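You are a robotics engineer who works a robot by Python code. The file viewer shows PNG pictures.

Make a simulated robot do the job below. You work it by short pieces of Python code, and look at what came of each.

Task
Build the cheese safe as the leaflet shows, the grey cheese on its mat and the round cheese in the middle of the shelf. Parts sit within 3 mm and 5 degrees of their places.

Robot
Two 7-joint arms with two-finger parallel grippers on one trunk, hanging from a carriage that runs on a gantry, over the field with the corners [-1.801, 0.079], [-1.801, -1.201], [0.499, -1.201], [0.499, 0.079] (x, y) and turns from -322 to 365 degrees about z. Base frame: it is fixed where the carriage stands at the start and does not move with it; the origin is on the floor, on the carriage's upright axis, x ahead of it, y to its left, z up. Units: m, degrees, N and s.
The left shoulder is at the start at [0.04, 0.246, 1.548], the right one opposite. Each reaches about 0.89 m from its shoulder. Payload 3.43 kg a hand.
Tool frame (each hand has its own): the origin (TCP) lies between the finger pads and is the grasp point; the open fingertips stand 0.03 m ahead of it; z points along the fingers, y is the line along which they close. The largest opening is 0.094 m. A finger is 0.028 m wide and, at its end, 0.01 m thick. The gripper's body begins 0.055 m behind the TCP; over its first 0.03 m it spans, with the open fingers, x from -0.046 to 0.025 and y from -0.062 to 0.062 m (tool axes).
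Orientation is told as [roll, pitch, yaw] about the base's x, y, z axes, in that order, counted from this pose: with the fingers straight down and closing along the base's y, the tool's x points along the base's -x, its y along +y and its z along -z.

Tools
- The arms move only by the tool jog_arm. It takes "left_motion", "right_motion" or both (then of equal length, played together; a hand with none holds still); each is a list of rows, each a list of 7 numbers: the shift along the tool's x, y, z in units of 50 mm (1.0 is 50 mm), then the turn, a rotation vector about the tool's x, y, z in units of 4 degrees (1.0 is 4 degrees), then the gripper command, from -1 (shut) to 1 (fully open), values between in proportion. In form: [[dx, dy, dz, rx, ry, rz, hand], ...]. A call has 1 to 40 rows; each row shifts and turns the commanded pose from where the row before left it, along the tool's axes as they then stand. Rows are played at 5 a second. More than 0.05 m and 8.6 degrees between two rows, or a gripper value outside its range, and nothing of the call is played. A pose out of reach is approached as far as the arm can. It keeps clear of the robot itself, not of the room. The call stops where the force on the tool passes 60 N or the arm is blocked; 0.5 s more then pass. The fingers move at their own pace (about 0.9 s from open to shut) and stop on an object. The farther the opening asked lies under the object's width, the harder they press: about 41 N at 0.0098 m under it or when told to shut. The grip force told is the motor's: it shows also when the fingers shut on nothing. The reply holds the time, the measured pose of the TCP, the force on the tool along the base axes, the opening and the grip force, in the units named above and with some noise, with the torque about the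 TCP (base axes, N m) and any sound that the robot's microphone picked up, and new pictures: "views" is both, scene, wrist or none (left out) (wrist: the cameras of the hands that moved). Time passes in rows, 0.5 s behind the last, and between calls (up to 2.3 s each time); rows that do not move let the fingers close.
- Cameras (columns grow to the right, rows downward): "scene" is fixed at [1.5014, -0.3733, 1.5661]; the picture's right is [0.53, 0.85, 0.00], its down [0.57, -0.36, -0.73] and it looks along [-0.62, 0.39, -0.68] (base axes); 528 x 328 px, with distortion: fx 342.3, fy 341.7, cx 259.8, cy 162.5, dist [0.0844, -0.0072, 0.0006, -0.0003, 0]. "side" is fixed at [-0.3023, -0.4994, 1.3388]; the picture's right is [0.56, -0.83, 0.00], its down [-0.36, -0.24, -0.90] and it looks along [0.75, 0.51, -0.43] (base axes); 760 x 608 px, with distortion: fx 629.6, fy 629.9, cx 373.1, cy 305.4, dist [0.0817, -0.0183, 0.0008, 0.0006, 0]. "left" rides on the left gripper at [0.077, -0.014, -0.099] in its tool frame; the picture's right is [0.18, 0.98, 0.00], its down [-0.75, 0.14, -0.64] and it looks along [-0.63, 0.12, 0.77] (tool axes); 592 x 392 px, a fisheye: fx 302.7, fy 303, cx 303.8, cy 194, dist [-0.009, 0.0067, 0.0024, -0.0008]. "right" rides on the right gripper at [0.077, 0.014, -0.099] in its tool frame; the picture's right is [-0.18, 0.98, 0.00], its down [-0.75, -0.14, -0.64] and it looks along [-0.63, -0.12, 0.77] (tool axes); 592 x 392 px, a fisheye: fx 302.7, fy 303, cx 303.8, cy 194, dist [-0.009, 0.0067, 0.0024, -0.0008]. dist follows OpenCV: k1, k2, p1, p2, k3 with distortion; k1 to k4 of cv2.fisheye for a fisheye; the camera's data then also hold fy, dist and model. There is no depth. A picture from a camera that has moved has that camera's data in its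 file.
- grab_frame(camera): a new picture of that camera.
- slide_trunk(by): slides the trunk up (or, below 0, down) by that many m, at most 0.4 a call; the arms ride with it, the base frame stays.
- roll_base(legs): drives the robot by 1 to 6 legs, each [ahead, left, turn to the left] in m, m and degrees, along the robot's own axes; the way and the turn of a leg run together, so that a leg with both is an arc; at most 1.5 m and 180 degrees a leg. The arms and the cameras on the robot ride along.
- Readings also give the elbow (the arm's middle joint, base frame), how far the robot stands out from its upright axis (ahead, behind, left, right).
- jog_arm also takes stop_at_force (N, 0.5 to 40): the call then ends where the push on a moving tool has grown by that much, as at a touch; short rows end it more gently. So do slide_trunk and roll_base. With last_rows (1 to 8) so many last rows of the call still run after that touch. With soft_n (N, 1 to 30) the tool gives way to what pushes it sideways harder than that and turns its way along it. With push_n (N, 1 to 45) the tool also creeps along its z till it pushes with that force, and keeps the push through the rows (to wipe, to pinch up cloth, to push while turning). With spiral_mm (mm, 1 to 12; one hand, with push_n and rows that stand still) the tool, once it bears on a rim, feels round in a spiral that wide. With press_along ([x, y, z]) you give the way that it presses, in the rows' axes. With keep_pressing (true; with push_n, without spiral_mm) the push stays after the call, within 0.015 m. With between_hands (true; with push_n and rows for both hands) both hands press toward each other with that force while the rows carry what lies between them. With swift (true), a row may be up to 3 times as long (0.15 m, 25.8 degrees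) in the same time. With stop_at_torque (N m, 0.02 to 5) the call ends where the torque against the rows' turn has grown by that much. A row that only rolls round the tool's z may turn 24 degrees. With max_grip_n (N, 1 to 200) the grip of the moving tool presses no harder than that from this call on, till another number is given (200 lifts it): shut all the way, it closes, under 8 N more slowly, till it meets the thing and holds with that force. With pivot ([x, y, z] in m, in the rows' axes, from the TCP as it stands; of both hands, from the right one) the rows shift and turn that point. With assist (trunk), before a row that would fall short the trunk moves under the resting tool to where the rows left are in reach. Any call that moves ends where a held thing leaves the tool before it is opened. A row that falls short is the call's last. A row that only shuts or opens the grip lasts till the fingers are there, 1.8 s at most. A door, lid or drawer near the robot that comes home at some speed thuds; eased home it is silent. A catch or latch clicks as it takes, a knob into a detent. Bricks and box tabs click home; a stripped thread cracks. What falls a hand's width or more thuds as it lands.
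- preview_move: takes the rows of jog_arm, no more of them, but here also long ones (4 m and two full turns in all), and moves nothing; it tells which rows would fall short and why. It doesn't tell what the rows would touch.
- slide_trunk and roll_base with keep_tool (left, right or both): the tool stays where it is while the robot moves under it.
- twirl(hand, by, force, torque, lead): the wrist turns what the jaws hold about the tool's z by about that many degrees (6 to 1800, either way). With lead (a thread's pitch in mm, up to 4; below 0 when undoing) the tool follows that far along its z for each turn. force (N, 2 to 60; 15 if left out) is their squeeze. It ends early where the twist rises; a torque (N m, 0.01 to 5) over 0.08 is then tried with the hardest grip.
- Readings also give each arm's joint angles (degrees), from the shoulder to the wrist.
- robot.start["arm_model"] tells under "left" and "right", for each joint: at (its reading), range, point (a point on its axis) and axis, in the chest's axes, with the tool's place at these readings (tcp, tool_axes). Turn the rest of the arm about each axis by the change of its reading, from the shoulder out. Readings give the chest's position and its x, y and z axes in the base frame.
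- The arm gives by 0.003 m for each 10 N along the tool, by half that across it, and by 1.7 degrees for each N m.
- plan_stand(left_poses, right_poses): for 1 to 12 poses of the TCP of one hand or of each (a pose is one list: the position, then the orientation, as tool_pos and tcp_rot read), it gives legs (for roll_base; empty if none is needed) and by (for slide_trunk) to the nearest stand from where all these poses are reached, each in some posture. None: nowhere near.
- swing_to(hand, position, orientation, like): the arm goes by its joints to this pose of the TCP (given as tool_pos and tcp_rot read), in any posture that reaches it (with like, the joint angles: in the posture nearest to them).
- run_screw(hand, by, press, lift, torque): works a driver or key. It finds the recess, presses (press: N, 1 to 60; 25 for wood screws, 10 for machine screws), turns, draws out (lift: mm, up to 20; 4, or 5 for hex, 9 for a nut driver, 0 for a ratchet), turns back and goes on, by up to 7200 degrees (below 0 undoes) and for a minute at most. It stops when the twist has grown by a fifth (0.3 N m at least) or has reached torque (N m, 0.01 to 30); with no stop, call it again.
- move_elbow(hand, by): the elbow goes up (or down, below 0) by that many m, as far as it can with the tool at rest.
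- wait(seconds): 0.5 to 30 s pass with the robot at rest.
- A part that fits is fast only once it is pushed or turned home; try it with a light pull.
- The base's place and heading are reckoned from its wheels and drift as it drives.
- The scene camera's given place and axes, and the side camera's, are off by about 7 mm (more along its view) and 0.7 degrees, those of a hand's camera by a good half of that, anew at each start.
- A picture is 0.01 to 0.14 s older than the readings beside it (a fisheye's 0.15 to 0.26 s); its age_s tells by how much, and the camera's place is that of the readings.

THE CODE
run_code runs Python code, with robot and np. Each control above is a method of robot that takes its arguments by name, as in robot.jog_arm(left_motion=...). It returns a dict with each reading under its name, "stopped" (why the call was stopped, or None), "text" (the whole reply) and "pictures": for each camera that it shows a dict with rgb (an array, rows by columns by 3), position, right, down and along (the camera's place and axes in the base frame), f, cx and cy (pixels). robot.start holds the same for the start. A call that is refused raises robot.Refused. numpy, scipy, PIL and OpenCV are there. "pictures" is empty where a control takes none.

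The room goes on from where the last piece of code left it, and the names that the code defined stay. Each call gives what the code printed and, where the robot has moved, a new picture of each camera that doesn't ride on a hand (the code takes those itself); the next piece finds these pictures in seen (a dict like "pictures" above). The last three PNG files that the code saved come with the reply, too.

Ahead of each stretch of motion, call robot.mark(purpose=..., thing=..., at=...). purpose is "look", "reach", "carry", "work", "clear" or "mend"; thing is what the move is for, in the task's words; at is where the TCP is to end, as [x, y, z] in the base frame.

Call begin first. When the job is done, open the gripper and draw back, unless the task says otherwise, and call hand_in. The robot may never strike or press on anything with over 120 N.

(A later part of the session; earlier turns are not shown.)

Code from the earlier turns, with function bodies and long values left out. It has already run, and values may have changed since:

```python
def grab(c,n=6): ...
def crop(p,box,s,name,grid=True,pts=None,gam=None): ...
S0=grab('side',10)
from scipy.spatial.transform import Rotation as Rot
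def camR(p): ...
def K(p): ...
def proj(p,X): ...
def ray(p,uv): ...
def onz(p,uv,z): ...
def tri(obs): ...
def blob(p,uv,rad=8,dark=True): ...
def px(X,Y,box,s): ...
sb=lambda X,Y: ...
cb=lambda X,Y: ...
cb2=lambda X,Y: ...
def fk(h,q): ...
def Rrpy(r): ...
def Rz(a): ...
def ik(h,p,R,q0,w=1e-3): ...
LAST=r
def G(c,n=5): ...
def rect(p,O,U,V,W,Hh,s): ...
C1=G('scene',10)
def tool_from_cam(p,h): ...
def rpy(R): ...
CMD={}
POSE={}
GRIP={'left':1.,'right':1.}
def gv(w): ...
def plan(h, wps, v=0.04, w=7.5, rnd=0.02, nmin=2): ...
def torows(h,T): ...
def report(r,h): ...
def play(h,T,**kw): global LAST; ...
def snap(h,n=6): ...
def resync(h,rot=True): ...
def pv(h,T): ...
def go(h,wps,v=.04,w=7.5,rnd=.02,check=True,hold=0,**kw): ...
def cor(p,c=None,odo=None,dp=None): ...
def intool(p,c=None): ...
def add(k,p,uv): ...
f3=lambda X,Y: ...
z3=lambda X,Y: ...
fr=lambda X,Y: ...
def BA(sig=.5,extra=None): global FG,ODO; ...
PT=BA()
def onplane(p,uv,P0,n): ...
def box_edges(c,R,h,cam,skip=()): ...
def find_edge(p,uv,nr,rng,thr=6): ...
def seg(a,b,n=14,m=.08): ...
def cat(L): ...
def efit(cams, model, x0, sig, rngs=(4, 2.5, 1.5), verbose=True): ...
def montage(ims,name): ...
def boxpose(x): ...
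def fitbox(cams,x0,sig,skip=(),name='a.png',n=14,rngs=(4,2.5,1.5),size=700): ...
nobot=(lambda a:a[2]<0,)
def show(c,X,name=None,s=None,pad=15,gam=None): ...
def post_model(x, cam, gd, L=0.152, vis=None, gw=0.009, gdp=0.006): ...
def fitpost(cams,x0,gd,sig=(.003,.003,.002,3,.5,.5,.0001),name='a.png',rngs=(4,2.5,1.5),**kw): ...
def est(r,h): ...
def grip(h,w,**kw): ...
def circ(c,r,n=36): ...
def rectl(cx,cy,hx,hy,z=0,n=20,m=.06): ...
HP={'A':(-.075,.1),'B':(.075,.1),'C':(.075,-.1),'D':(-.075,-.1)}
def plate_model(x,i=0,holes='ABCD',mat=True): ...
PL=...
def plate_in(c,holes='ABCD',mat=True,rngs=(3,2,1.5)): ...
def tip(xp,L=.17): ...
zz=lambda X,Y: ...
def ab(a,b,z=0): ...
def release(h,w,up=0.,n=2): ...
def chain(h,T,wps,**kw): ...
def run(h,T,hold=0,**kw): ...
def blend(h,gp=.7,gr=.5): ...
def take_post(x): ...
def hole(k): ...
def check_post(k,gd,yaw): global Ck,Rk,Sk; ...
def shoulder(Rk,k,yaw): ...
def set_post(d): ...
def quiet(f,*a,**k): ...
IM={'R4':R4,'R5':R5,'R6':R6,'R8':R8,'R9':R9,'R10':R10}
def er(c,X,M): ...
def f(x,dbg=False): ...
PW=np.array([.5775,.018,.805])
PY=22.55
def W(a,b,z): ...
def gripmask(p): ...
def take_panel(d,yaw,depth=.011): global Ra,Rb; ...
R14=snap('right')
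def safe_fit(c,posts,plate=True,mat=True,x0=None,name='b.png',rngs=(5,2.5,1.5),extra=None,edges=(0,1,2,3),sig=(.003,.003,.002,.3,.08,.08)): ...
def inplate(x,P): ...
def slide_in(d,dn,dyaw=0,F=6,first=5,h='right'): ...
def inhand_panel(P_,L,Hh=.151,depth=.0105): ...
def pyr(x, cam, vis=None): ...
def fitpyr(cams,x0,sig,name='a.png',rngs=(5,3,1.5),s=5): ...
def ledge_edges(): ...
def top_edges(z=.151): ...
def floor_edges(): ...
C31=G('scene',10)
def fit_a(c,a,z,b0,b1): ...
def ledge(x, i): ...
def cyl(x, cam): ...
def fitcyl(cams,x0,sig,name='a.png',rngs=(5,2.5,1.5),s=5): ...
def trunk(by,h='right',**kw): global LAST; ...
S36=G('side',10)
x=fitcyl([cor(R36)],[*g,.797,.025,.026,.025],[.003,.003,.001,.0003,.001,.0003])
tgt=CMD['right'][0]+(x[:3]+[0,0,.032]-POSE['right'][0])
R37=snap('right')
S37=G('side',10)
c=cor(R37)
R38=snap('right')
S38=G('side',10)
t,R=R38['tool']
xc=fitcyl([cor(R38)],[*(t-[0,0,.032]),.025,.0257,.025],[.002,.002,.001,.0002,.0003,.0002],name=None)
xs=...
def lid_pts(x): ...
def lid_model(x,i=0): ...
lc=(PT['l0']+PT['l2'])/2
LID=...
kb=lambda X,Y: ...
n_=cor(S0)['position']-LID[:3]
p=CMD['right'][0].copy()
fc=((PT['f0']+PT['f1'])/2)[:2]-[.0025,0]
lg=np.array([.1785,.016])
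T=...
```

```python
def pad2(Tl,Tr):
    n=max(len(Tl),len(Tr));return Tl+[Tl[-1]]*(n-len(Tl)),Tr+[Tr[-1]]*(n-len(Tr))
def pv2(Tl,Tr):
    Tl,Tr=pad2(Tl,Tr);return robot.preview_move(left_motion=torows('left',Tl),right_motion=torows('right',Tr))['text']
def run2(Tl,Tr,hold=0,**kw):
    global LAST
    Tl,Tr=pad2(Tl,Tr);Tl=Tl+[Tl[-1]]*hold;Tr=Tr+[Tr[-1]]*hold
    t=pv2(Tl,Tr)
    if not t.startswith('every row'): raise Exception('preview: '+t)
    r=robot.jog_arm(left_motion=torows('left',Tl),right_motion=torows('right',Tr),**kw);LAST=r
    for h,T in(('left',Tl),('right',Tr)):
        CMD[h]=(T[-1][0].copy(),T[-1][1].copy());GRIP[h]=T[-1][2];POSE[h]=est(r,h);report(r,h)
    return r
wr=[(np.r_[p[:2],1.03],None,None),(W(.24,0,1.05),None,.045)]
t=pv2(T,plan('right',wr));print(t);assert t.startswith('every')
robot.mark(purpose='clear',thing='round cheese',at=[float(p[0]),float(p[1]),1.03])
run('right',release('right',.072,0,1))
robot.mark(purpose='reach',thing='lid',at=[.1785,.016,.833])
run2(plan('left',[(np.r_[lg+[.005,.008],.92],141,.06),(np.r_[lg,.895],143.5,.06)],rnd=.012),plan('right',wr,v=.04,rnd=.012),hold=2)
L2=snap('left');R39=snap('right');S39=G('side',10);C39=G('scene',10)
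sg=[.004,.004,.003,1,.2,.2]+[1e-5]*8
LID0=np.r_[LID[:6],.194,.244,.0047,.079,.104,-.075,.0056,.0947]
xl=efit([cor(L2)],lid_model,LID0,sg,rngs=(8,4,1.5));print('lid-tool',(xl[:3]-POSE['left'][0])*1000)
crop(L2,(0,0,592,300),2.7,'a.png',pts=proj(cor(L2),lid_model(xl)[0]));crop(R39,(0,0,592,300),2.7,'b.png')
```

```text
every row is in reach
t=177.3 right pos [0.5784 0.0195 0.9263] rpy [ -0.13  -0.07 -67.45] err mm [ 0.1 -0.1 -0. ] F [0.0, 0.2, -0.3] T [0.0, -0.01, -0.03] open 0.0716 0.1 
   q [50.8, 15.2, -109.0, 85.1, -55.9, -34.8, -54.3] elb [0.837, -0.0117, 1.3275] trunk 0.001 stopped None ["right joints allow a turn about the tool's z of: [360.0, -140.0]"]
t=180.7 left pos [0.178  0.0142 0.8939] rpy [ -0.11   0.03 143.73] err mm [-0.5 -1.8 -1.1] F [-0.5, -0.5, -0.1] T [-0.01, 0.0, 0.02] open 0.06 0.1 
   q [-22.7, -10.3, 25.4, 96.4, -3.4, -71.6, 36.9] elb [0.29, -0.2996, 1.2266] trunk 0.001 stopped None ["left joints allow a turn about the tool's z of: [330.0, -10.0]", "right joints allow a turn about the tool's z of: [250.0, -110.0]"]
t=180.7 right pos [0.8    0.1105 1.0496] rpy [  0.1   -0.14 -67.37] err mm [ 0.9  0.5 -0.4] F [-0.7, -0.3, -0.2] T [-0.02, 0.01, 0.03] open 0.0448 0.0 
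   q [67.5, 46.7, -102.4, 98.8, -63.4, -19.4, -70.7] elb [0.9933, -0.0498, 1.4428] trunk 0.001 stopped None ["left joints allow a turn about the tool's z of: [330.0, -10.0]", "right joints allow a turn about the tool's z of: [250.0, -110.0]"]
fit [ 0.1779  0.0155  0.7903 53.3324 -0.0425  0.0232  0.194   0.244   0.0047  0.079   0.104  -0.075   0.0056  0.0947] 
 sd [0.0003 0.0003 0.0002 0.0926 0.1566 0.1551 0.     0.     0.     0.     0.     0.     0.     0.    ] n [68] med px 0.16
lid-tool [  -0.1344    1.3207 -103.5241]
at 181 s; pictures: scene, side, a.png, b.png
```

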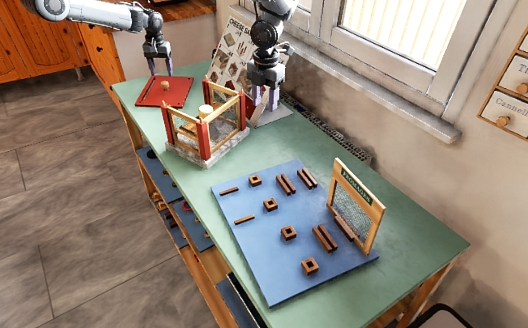

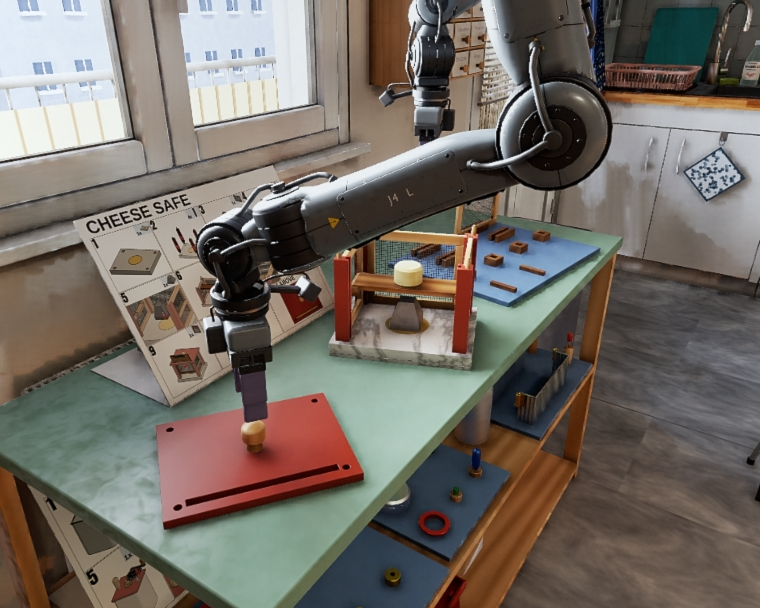

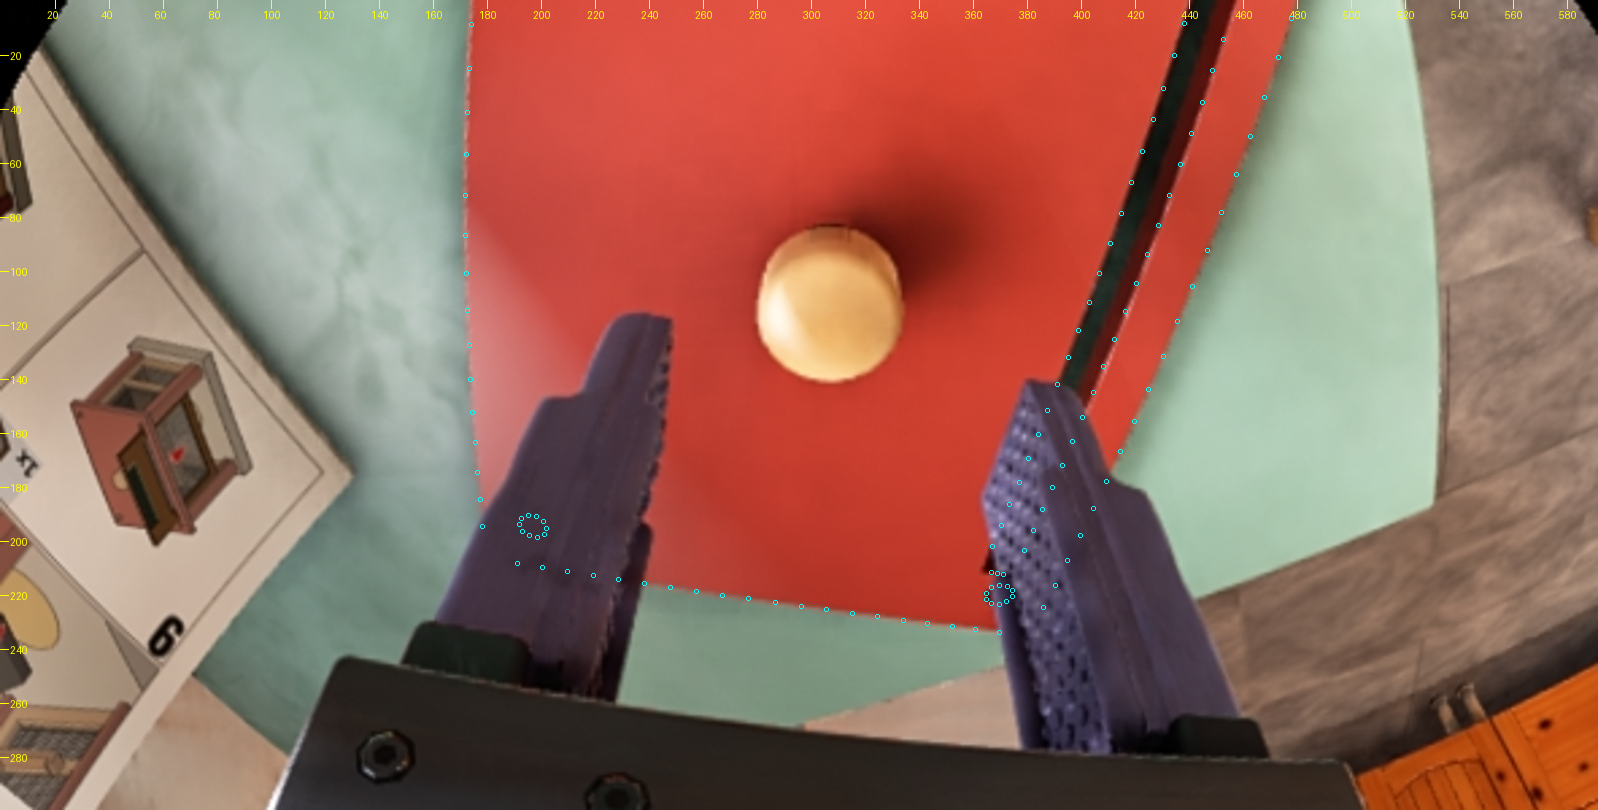

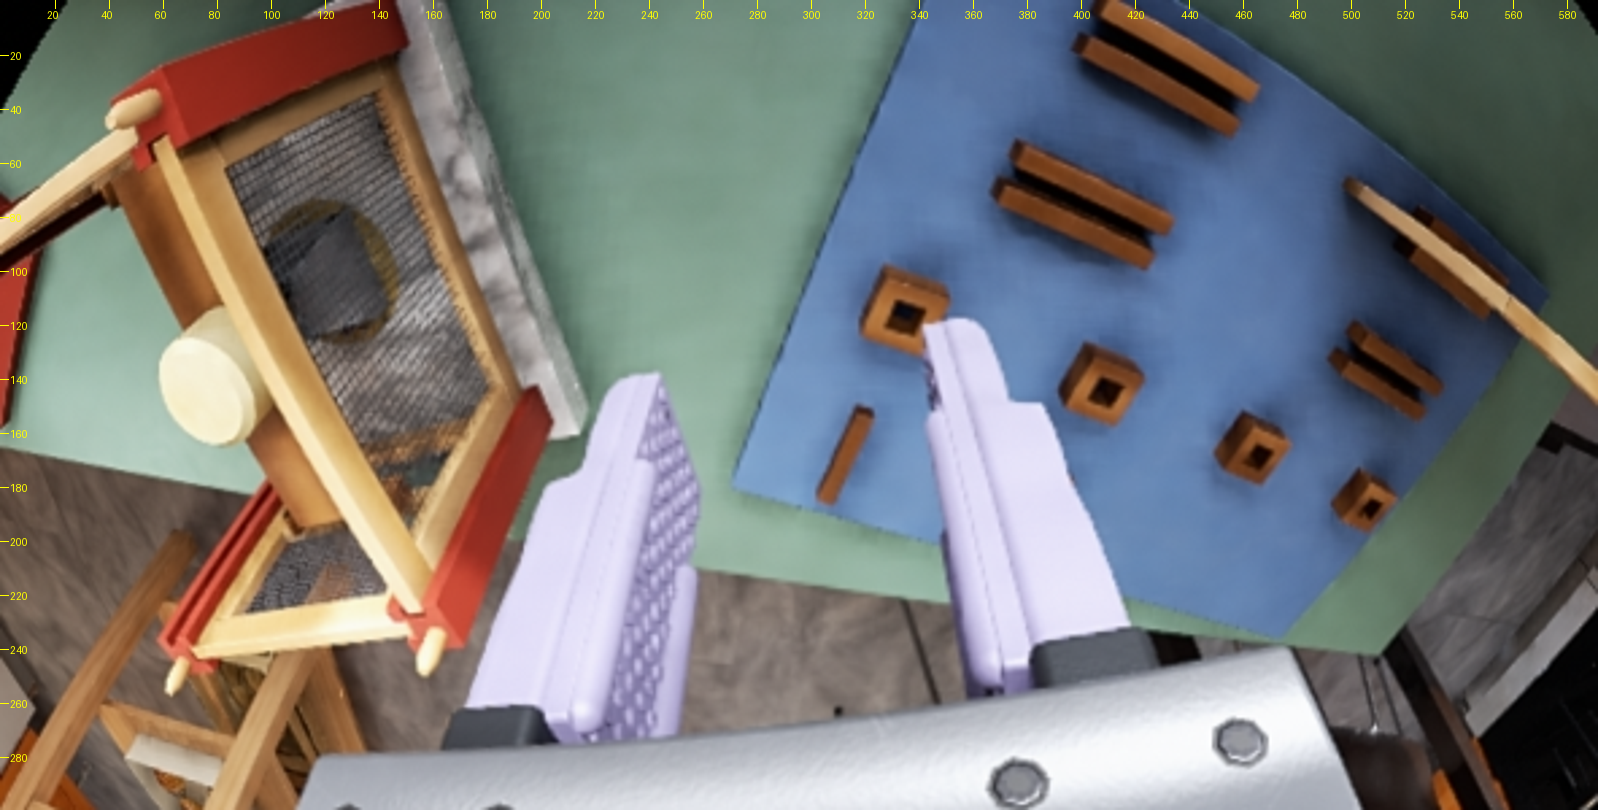

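```python
blend('left')
tgt=CMD['left'][0]+(xl[:3]+[0,0,.0415]-POSE['left'][0])
go('left',[(tgt,143.45,.052)],v=.02,hold=1)
grip('left',0)
L3=snap('left')
assert .026<LAST['left_opening']<.035
x=efit([cor(L3)],lid_model,xl,sg,rngs=(6,3,1.5));dl=x[:3]-POSE['left'][0];dy=x[3]+90-rpy(POSE['left'][1])[2];print(dl*1000,dy)
robot.mark(purpose='carry',thing='lid',at=[*map(float,W(0,0,1.007))])
blend('left',.5,.3)
p=CMD['left'][0].copy();yw=PY+90-float(np.clip(dy,-2,2))
go('left',[(np.r_[p[:2],.89],None,None),([.275,.005,1.052],130,None),(W(0,0,1.052),yw,None),(W(0,0,1.034),yw,None)],v=.032,rnd=.012,hold=2)
L4=snap('left');POSE['right']=est(LAST,'right');R40=snap('right');R40['tool']=R39['tool'];S40=G('side',10);C40=G('scene',10)
crop(L4,(0,0,592,300),2,'a.png');crop(R40,(0,0,592,300),2.7,'b.png')
```

```text
t=182.5 left pos [0.1767 0.018  0.8319] rpy [ -0.07   0.19 143.19] err mm [-1.3  1.9 -0.3] F [0.3, -1.4, 0.1] T [-0.01, 0.0, 0.03] open 0.0509 0.1 
   q [-17.8, -7.5, 25.5, 81.5, -2.7, -62.4, 36.4] elb [0.276, -0.2688, 1.2162] trunk 0.001 stopped None ["left joints allow a turn about the tool's z of: [360.0, -20.0]"]
t=183.3 left pos [0.1769 0.0179 0.8319] rpy [ -0.05   0.19 143.19] err mm [-1.1  1.9 -0.2] F [0.2, -0.2, 0.8] T [0.18, -0.19, 0.0] open 0.0308 40.9 
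   q [-17.8, -7.5, 25.4, 81.5, -2.6, -62.4, 36.4] elb [0.276, -0.2688, 1.2162] trunk 0.001 stopped None ["left joints allow a turn about the tool's z of: [360.0, -20.0]"]
fit [ 0.1788  0.0161  0.7905 53.337  -0.2308  0.0075  0.194   0.244   0.0047  0.079   0.104  -0.075   0.0056  0.0947] 
 sd [0.0003 0.0003 0.0001 0.0885 0.1431 0.1297 0.     0.     0.     0.     0.     0.     0.     0.    ] n [62] med px 0.16
[  1.933   -1.7504 -41.4266] 0.1445274529625351
t=187.8 left pos [0.5791 0.0174 1.0334] rpy [  0.08   0.21 112.64] err mm [ 1.6 -0.6 -0.6] F [1.1, 0.4, -3.0] T [0.0, 0.01, -0.02] open 0.0308 40.9 
   q [-1.2, 0.9, -49.3, 98.8, -1.2, -97.4, 80.5] elb [0.2759, -0.1814, 1.2067] trunk 0.001 stopped None ["left joints allow a turn about the tool's z of: [140.0, -150.0]"]
at 188 s; pictures: scene, side, a.png, b.png
```

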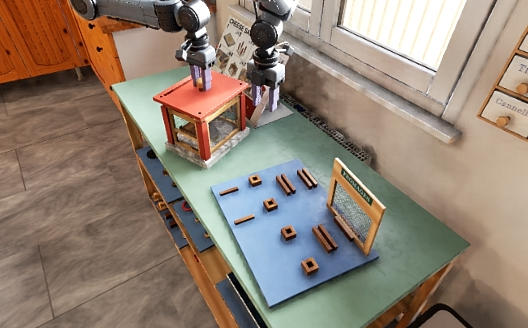

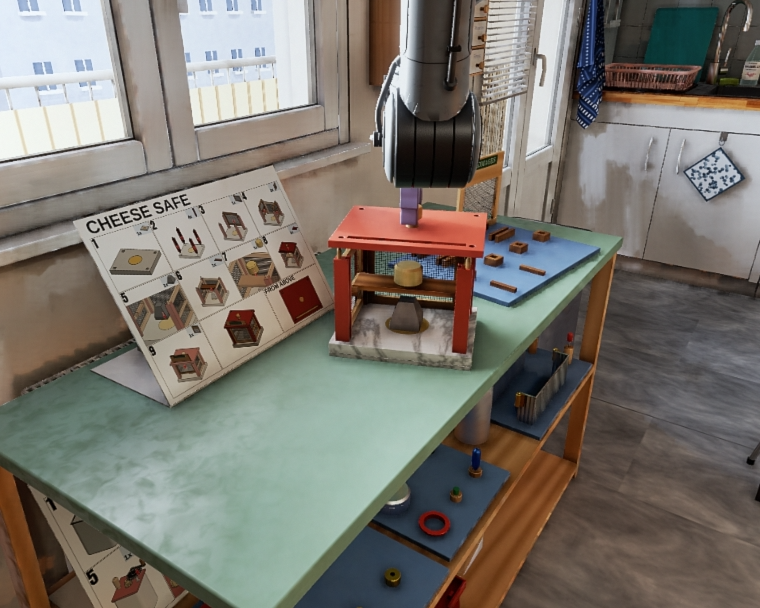

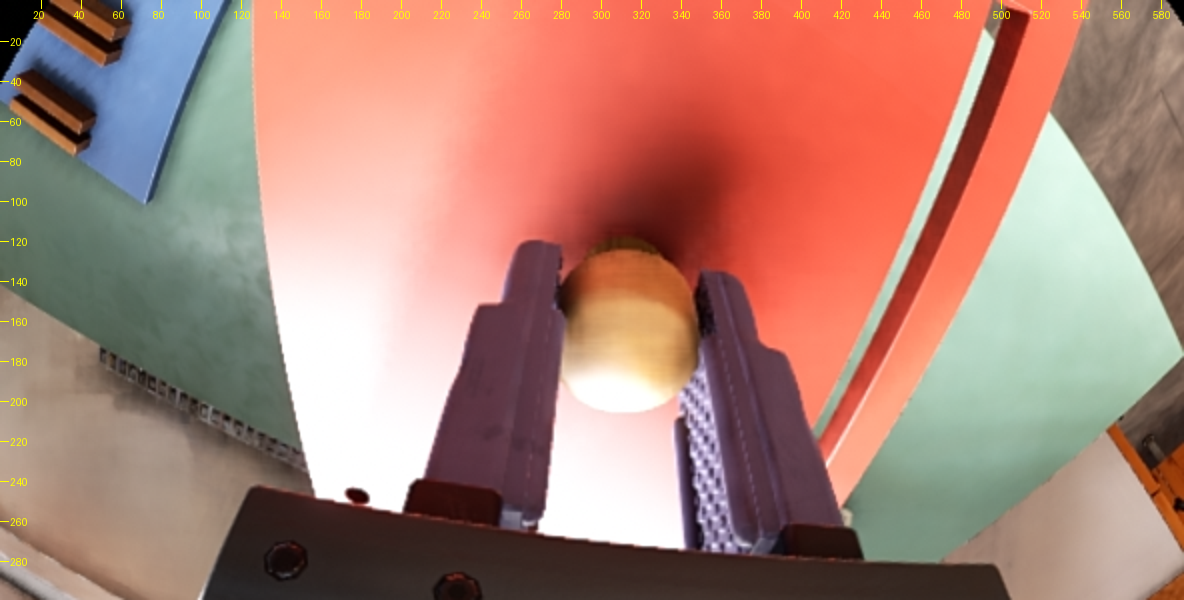

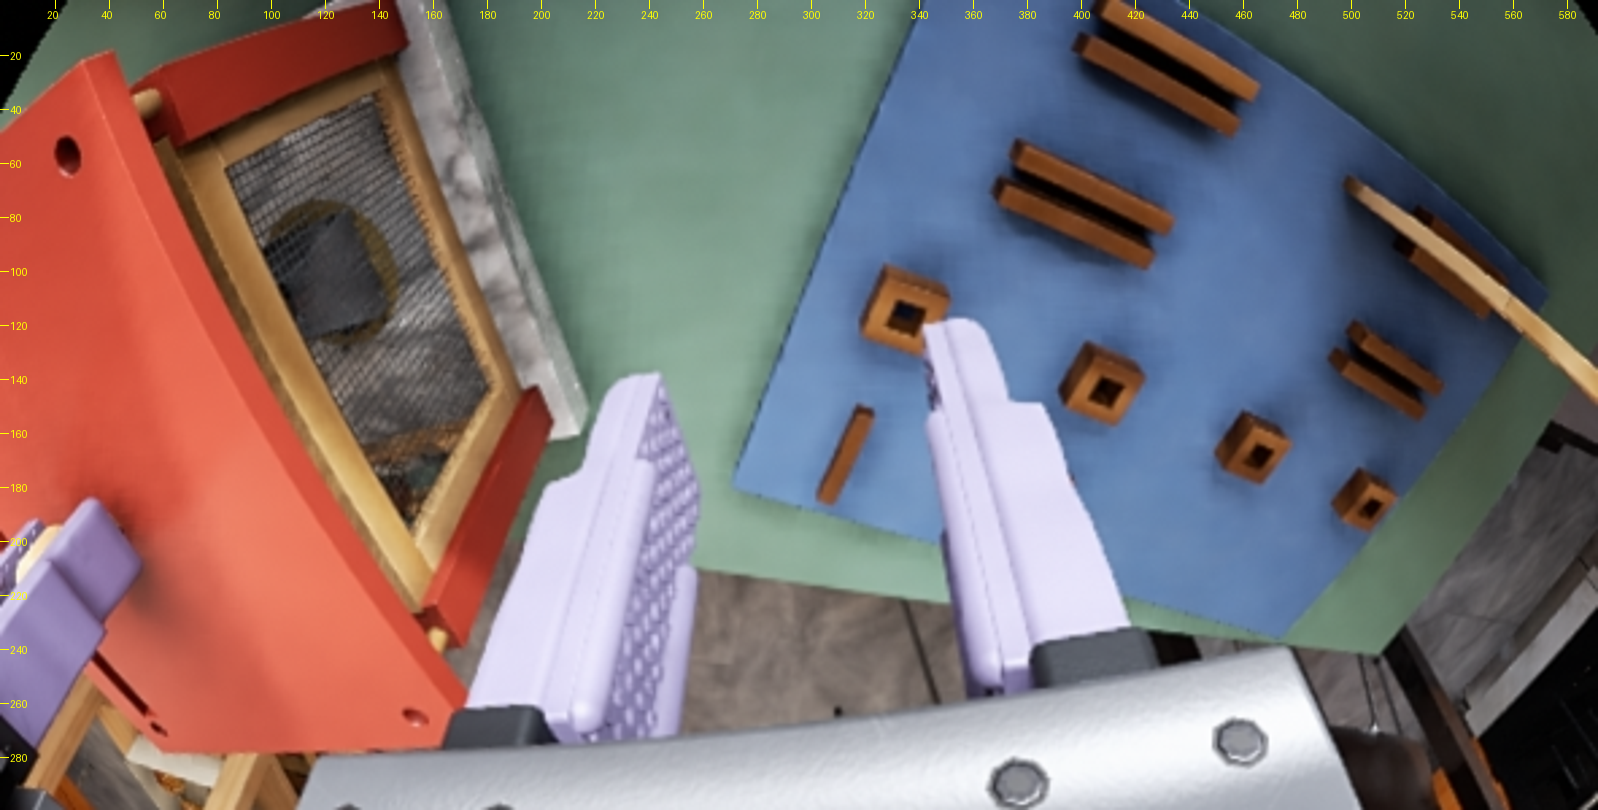

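```python
t=POSE['left'][0];x0=np.r_[t+[.001,-.001,-.0415],PY,0,0,LID0[6:]]
sg2=[.003,.003,.002,1,.3,.3]+[1e-5]*8
xf=efit([cor(S40),cor(C40)],lid_model,x0,sg2,rngs=(3,2,1.2));print('fixed',inplate(PL,xf[:3]),xf[3]-PL[3])
montage([show(cor(c),lid_model(xf)[0],s=s_,pad=8) for c,s_ in((S40,5.5),(C40,6))],'a.png')
c=cor(R39)
def postout(k):
    a,b=HP[k];h=.012;sa,sb=np.sign(a),np.sign(b)
    L=[seg([a+sa*h,b-h,.151],[a+sa*h,b+h,.151],6),seg([a-h,b+sb*h,.151],[a+h,b+sb*h,.151],6)]
    if sa>0: L+=[seg([a+h,b+s*h,0],[a+h,b+s*h,.151],16) for s in(-1,1)]+[seg([a+h,b-h,0],[a+h,b+h,0],5)]
    return L
sf=safe_fit(c,'',plate=True,edges=(1,),mat=False,extra=postout('B')+postout('C')+postout('D'),x0=np.r_[PW[:2],.806,PY,0,0],name='c.png')
xr=efit([cor(R40)],lid_model,np.r_[xf[:3]+sf[:3]-PL[:3],xf[3:]],[.003,.003,.002,1,.2,.2]+[1e-5]*8,rngs=(4,2,1.2));print('right',inplate(sf,xr[:3]),xr[3]-sf[3])
crop(R40,(0,0,240,290),4,'b.png',pts=proj(cor(R40),lid_model(xr)[0]))
pins=onz(c,[f3(112,120),f3(425,671),f3(171,690)],sf[2]+.1695);hol=onz(c,[f3(68,156),f3(416,717),f3(159,728)],xr[2])
print('holes-pins',(hol-pins)@Rz(PY)*1000)
```

```text
fit [ 0.5803  0.0143  0.991  22.9485 -0.0418  0.15    0.194   0.244   0.0047  0.079   0.104  -0.075   0.0056  0.0947] 
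 sd [0.0003 0.0002 0.0001 0.1281 0.0688 0.0702 0.     0.     0.     0.     0.     0.     0.     0.    ] n [162, 130] med px 0.15
fixed [ -0.0791  -3.3623 187.7317] 0.4300600211097496
fit [ 0.5786  0.0182  0.806  22.2382 -0.0061 -0.0102] 
 sd [0.0002 0.0003 0.0003 0.0891 0.0659 0.0628] n [118] med px 0.24
fit [ 0.5802  0.015   0.9935 22.7879 -0.205   0.1064  0.194   0.244   0.0047  0.079   0.104  -0.075   0.0056  0.0947] 
 sd [0.0004 0.0003 0.0003 0.1278 0.117  0.0989 0.     0.     0.     0.     0.     0.     0.     0.    ] n [76] med px 0.11
right [  0.3575  -3.6074 187.4684] 0.549697907057002
holes-pins [[-1.3712 -3.2582 17.969 ]
 [ 0.1365 -3.7286 17.969 ]
 [-2.2507 -5.1528 17.969 ]]
at 188 s; pictures: a.png, c.png, b.png
```

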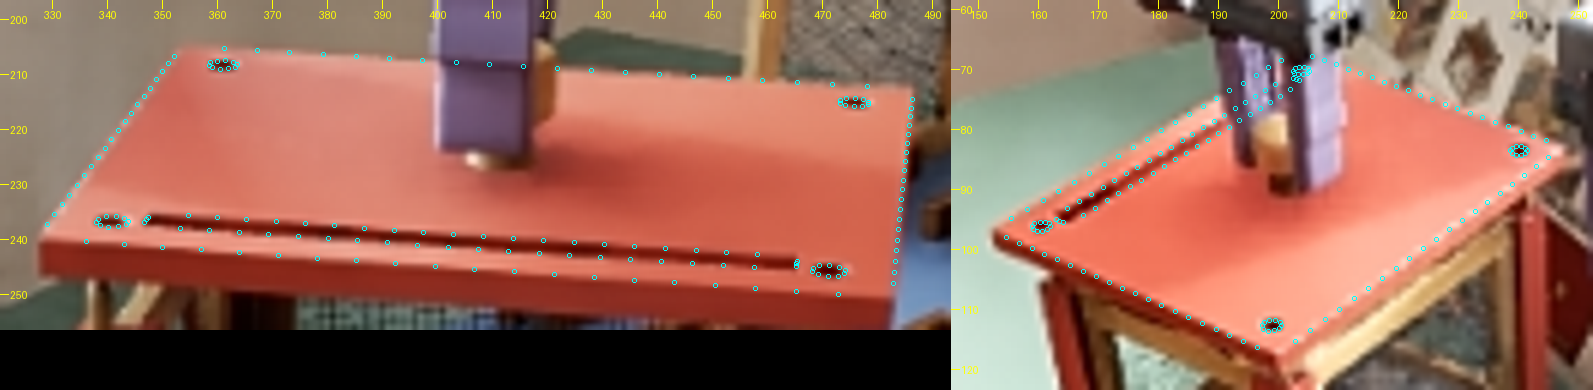

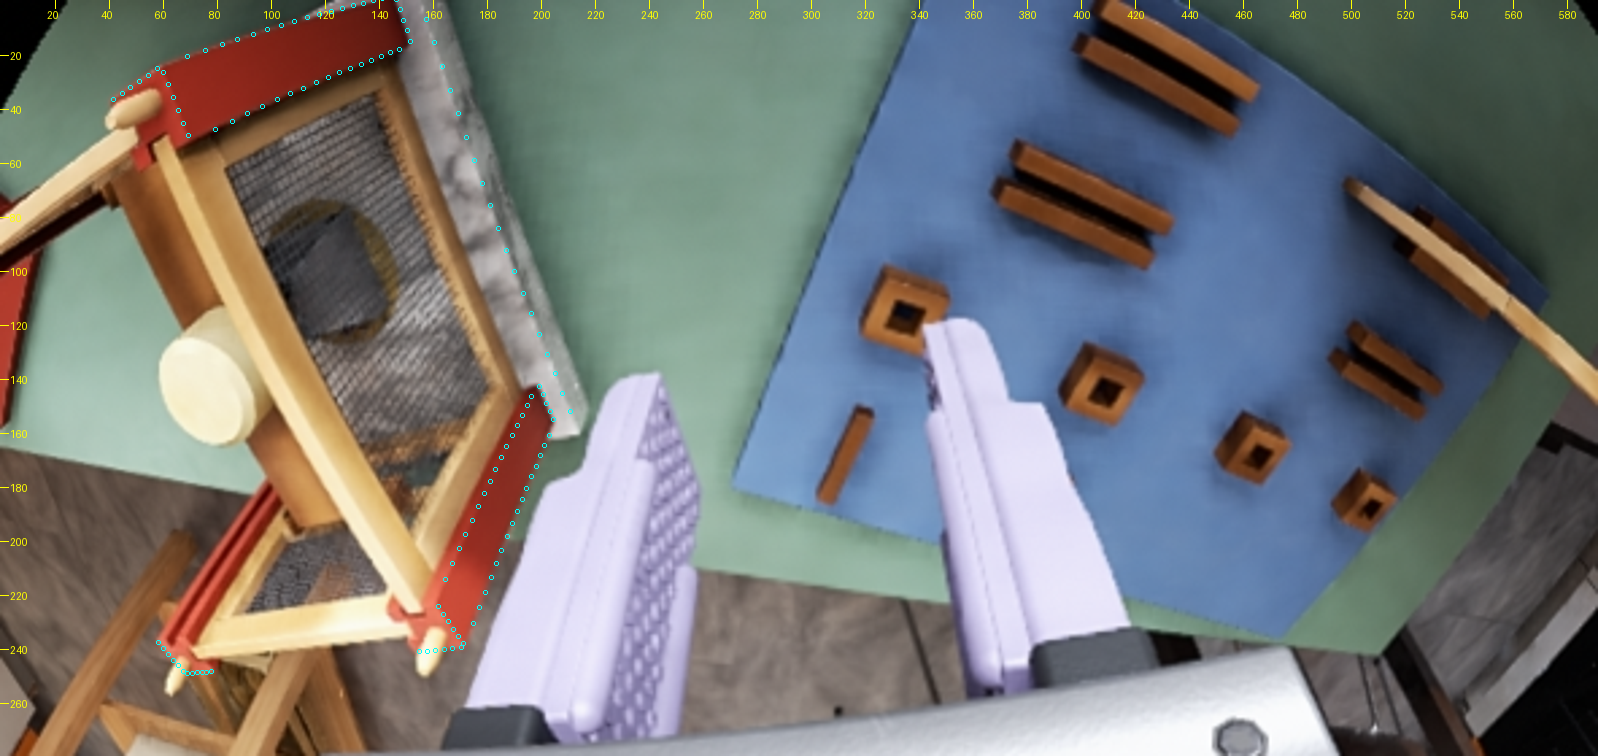

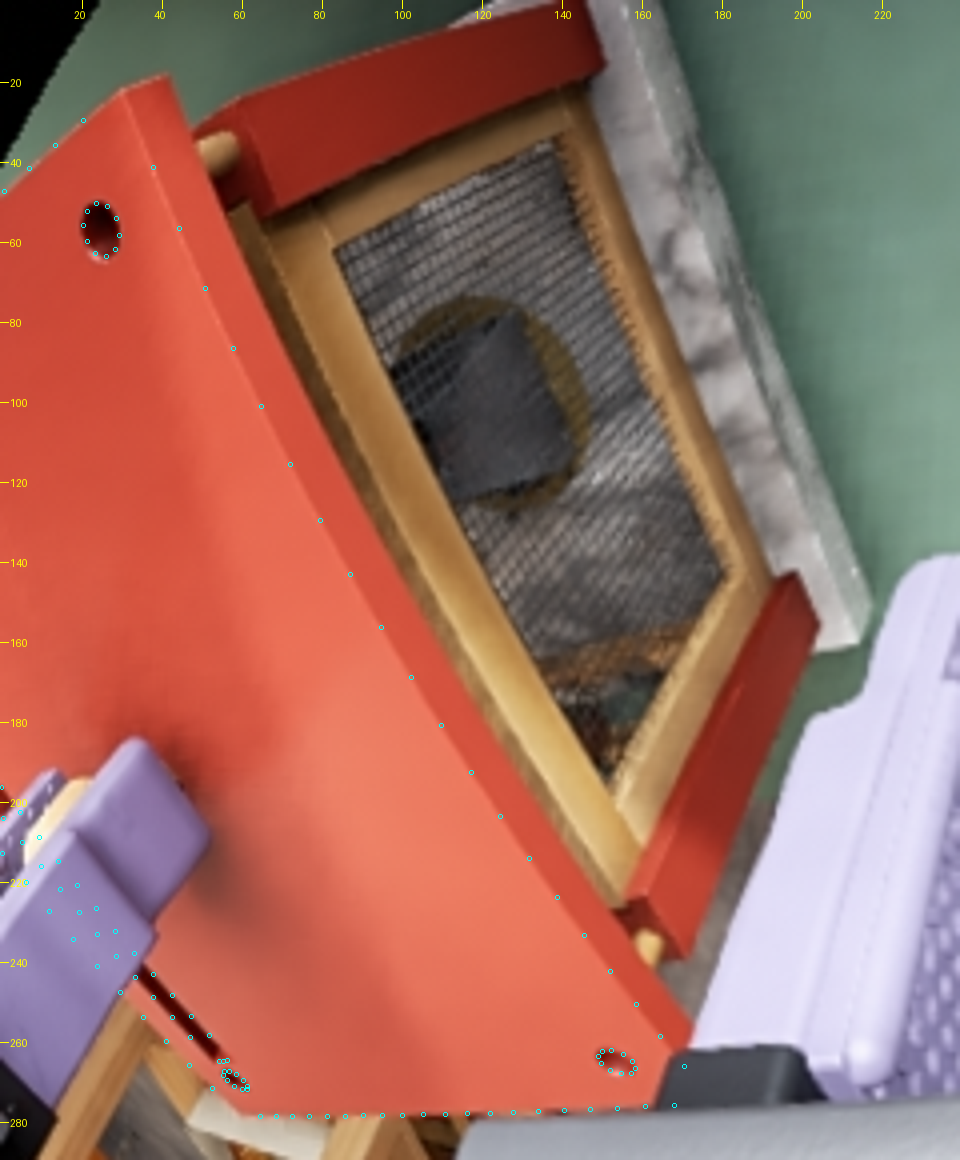

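```python
blend('left',.5,.3)
p,R=CMD['left'];go('left',[(p+ab(0,3.5,-4.5),Rz(-.48)@R,None)],v=.003,hold=1)
def lid_meas(xf,xr,dz):
    global Sx,Cx,Rx
    Sx=G('side',10);Cx=G('scene',10);Rx=snap('right');Rx['tool']=R39['tool']
    a=xf.copy();a[:3]=np.r_[PL[:2],xf[2]+dz];a[3]=PL[3];a=quiet(efit,[cor(Sx),cor(Cx)],lid_model,a,sg2,rngs=(3,2,1.2))
    b=xr.copy();b[:3]=np.r_[sf[:2],xr[2]+dz];b[3]=sf[3];b=quiet(efit,[cor(Rx)],lid_model,b,sg2,rngs=(4,2,1.2))
    d1=np.r_[inplate(PL,a[:3]),a[3]-PL[3],a[4:6]];d2=np.r_[inplate(sf,b[:3]),b[3]-sf[3],b[4:6]];print('fixed',d1,'\nright',d2)
    return a,b,(d1+d2)/2
xf,xr,d=lid_meas(xf,xr,-.0045)
assert np.abs(d[:2]).max()<1.6 and abs(d[3])<.5
r=slide_in(d[:2],d[2]-161+3,dyaw=-d[3]*.7,F=10,first=2.5,h='left')
xf,xr,d=lid_meas(xf,xr,POSE['left'][0][2]-1.029)
montage([crop(Sx,(320,200,495,380),5,'/tmp/t.bmp'),crop(Rx,(0,0,240,290),3,'/tmp/t.bmp')],'a.png')
```

```text
t=189.1 left pos [0.5768 0.0208 1.0296] rpy [  0.2    0.24 112.17] err mm [-0.2 -0.1  0.4] F [-0.7, -0.3, -3.0] T [0.02, 0.03, -0.03] open 0.0308 41.5 
   q [-1.2, 0.8, -48.6, 98.0, -1.5, -96.8, 79.6] elb [0.2736, -0.1787, 1.2088] trunk 0.001 stopped None ["left joints allow a turn about the tool's z of: [140.0, -150.0]"]
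fixed [ -0.194    1.2286 183.8071  -0.0624  -0.0537   0.1146] 
right [ -0.2263   1.5807 183.3133   0.1857  -0.3274   0.0675]
t=191.6 left pos [0.5781 0.0206 1.0093] rpy [  0.13   0.25 112.21] err mm [0.4 0.9 9.6] F [-1.1, -0.2, -2.1] T [-0.02, -0.1, 0.0] open 0.0308 41.0 
   q [-1.0, 0.8, -48.9, 94.7, -1.1, -93.6, 79.6] elb [0.2736, -0.1787, 1.2088] trunk 0.001 stopped stopped in row 9 (left hand): the force on the tool changed by as much as was asked; the commanded pose now lies on the row's line, as far along as the tool got ["left joints allow a turn about the tool's z of: [310.0, -160.0]", "stopped in row 9 (left hand): the force on the tool changed by as much as was asked; the commanded pose now lies on the row's line, as far along as the tool got"]
down 20.303675182362866 of 25.560194844371125
fixed [  1.0145  -0.1201 163.4071  -0.1814  -0.0566   0.0326] 
right [  0.8401  -0.2998 163.1454   0.1909  -0.2131   0.0198]
at 192 s; pictures: scene, side, a.png
```

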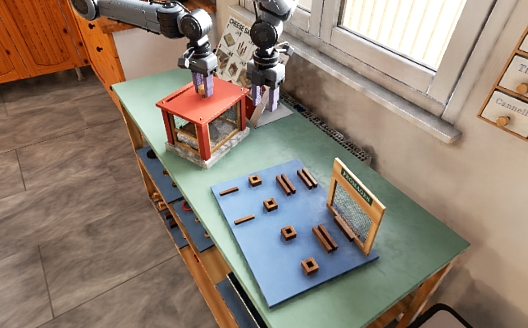

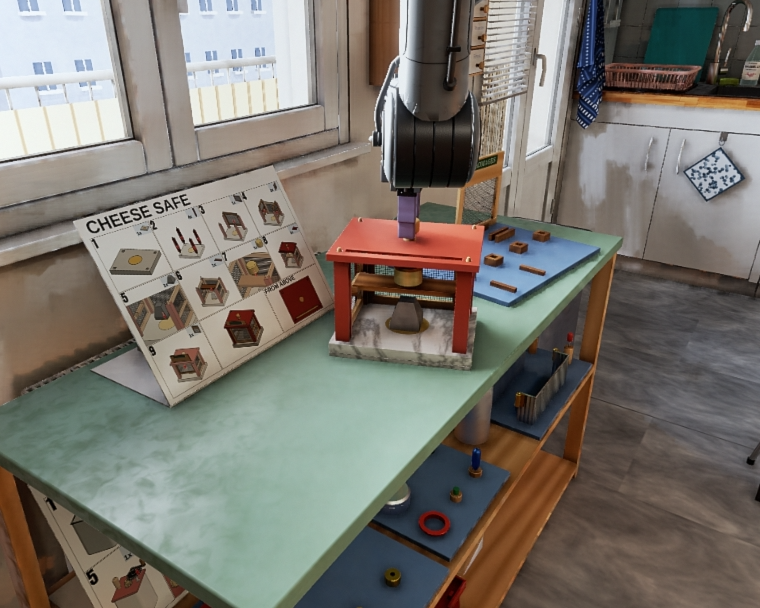

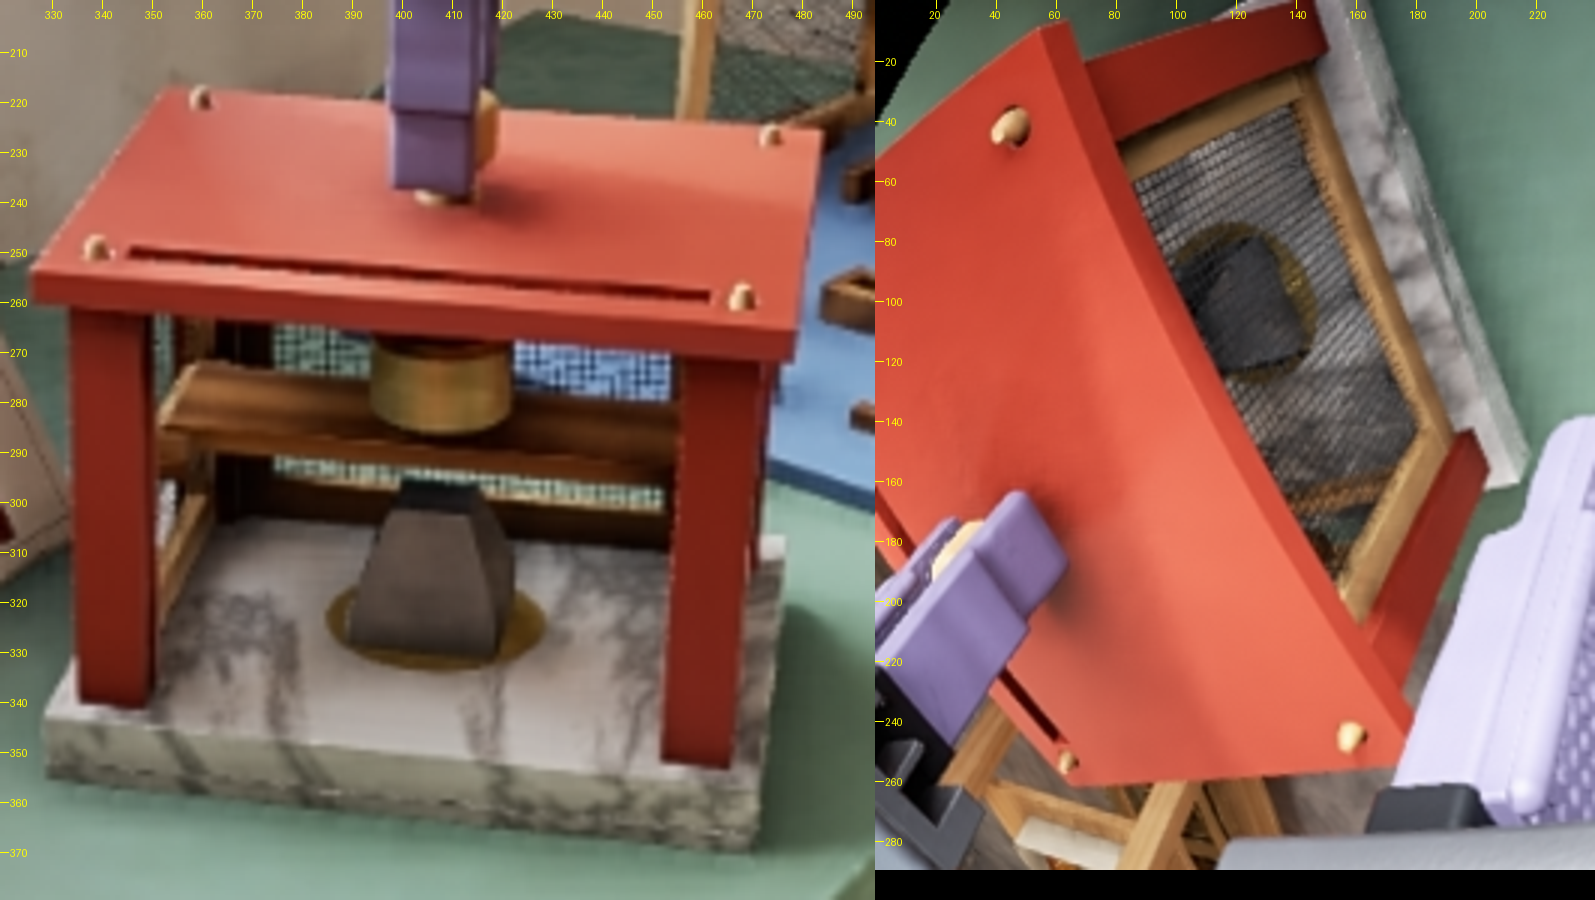

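```python
blend('left',1,.4);POSE['right']=est(LAST,'right');blend('right',.6,.3)
p=CMD['left'][0].copy()
robot.mark(purpose='clear',thing='lid',at=[.30,.08,1.06])
run('left',release('left',.06,0,1))
robot.mark(purpose='reach',thing='front panel',at=[float(fc[0]),float(fc[1]),.993])
run2(plan('left',[(np.r_[p[:2],1.066],None,None),([.30,.08,1.06],None,None)],v=.035,rnd=.01),plan('right',[(np.r_[fc-[.04,0],1.06],348,None),(np.r_[fc,1.047],351.8,None)],v=.04,rnd=.012),hold=2)
R41=snap('right');S41=G('side',10);C41=G('scene',10)
crop(R41,(0,0,592,300),2.7,'b.png')
yf=fitbox([cor(S36),cor(C31)],np.r_[fc+[.0025,0],.984,-8.1,0,0,.186,.0075,.197],[.002,.002,.002,.5,.5,.1,.002,.0003,.002],(),name=None,rngs=(2,1.5))
x=fitbox([cor(R41)],np.r_[fc,yf[2]+.0028,-8.2,0,0,.186,.0076,.197],[.003,.003,.0005,1,.7,.1,.0001,.0002,.001],nobot,name='a.png',size=1100,rngs=(6,3,1.5));d=POSE['right'][1].T@(x[:3]-POSE['right'][0])*1000;print('panel-tool',d)
```

```text
t=192.3 left pos [0.5781 0.0211 1.0093] rpy [ -0.     0.15 111.7 ] err mm [0.  0.5 0.1] F [0.1, -0.4, 0.0] T [0.02, -0.02, 0.02] open 0.0604 0.1 
   q [-1.0, 0.8, -48.8, 94.7, -1.3, -93.5, 79.2] elb [0.2736, -0.1787, 1.2088] trunk 0.001 stopped None ["left joints allow a turn about the tool's z of: [310.0, -160.0]"]
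t=195.3 left pos [0.2991 0.08   1.0604] rpy [ -0.     0.17 111.69] err mm [-0.9 -0.   0.4] F [0.0, -0.1, 0.3] T [0.01, 0.01, 0.01] open 0.0604 0.0 
   q [-20.0, 0.0, -1.0, 119.9, -1.5, -100.1, 31.5] elb [0.243, -0.2798, 1.2191] trunk 0.001 stopped None ["left joints allow a turn about the tool's z of: [100.0, -170.0]", "right joints allow a turn about the tool's z of: [360.0, -10.0]"]
t=195.3 right pos [1.1492 0.1508 1.0478] rpy [ 0.1  -0.14 -8.32] err mm [0.3 1.7 0.8] F [-0.3, 0.0, -0.3] T [0.02, 0.01, -0.03] open 0.0448 0.0 
   q [74.7, 49.8, -122.8, 43.7, -49.3, 22.3, -173.6] elb [1.0102, -0.0582, 1.4679] trunk 0.001 stopped None ["left joints allow a turn about the tool's z of: [100.0, -170.0]", "right joints allow a turn about the tool's z of: [360.0, -10.0]"]
fit [ 1.152   0.1496  0.9828 -8.0304  1.4141 -0.0397  0.186   0.0077  0.1953] 
 sd [0.0003 0.0003 0.0004 0.1153 0.1696 0.089  0.0005 0.0002 0.0009] n [123, 123] med px 0.21
fit [ 1.1498  0.1485  0.9858 -8.248   1.3968 -0.0073  0.186   0.0084  0.197 ] 
 sd [0.0007 0.0002 0.0005 0.076  0.1077 0.0998 0.0001 0.0001 0.001 ] n [89] med px 0.22
panel-tool [-0.7504 -2.2391 62.0117]
at 195 s; pictures: scene, side, b.png, a.png
```

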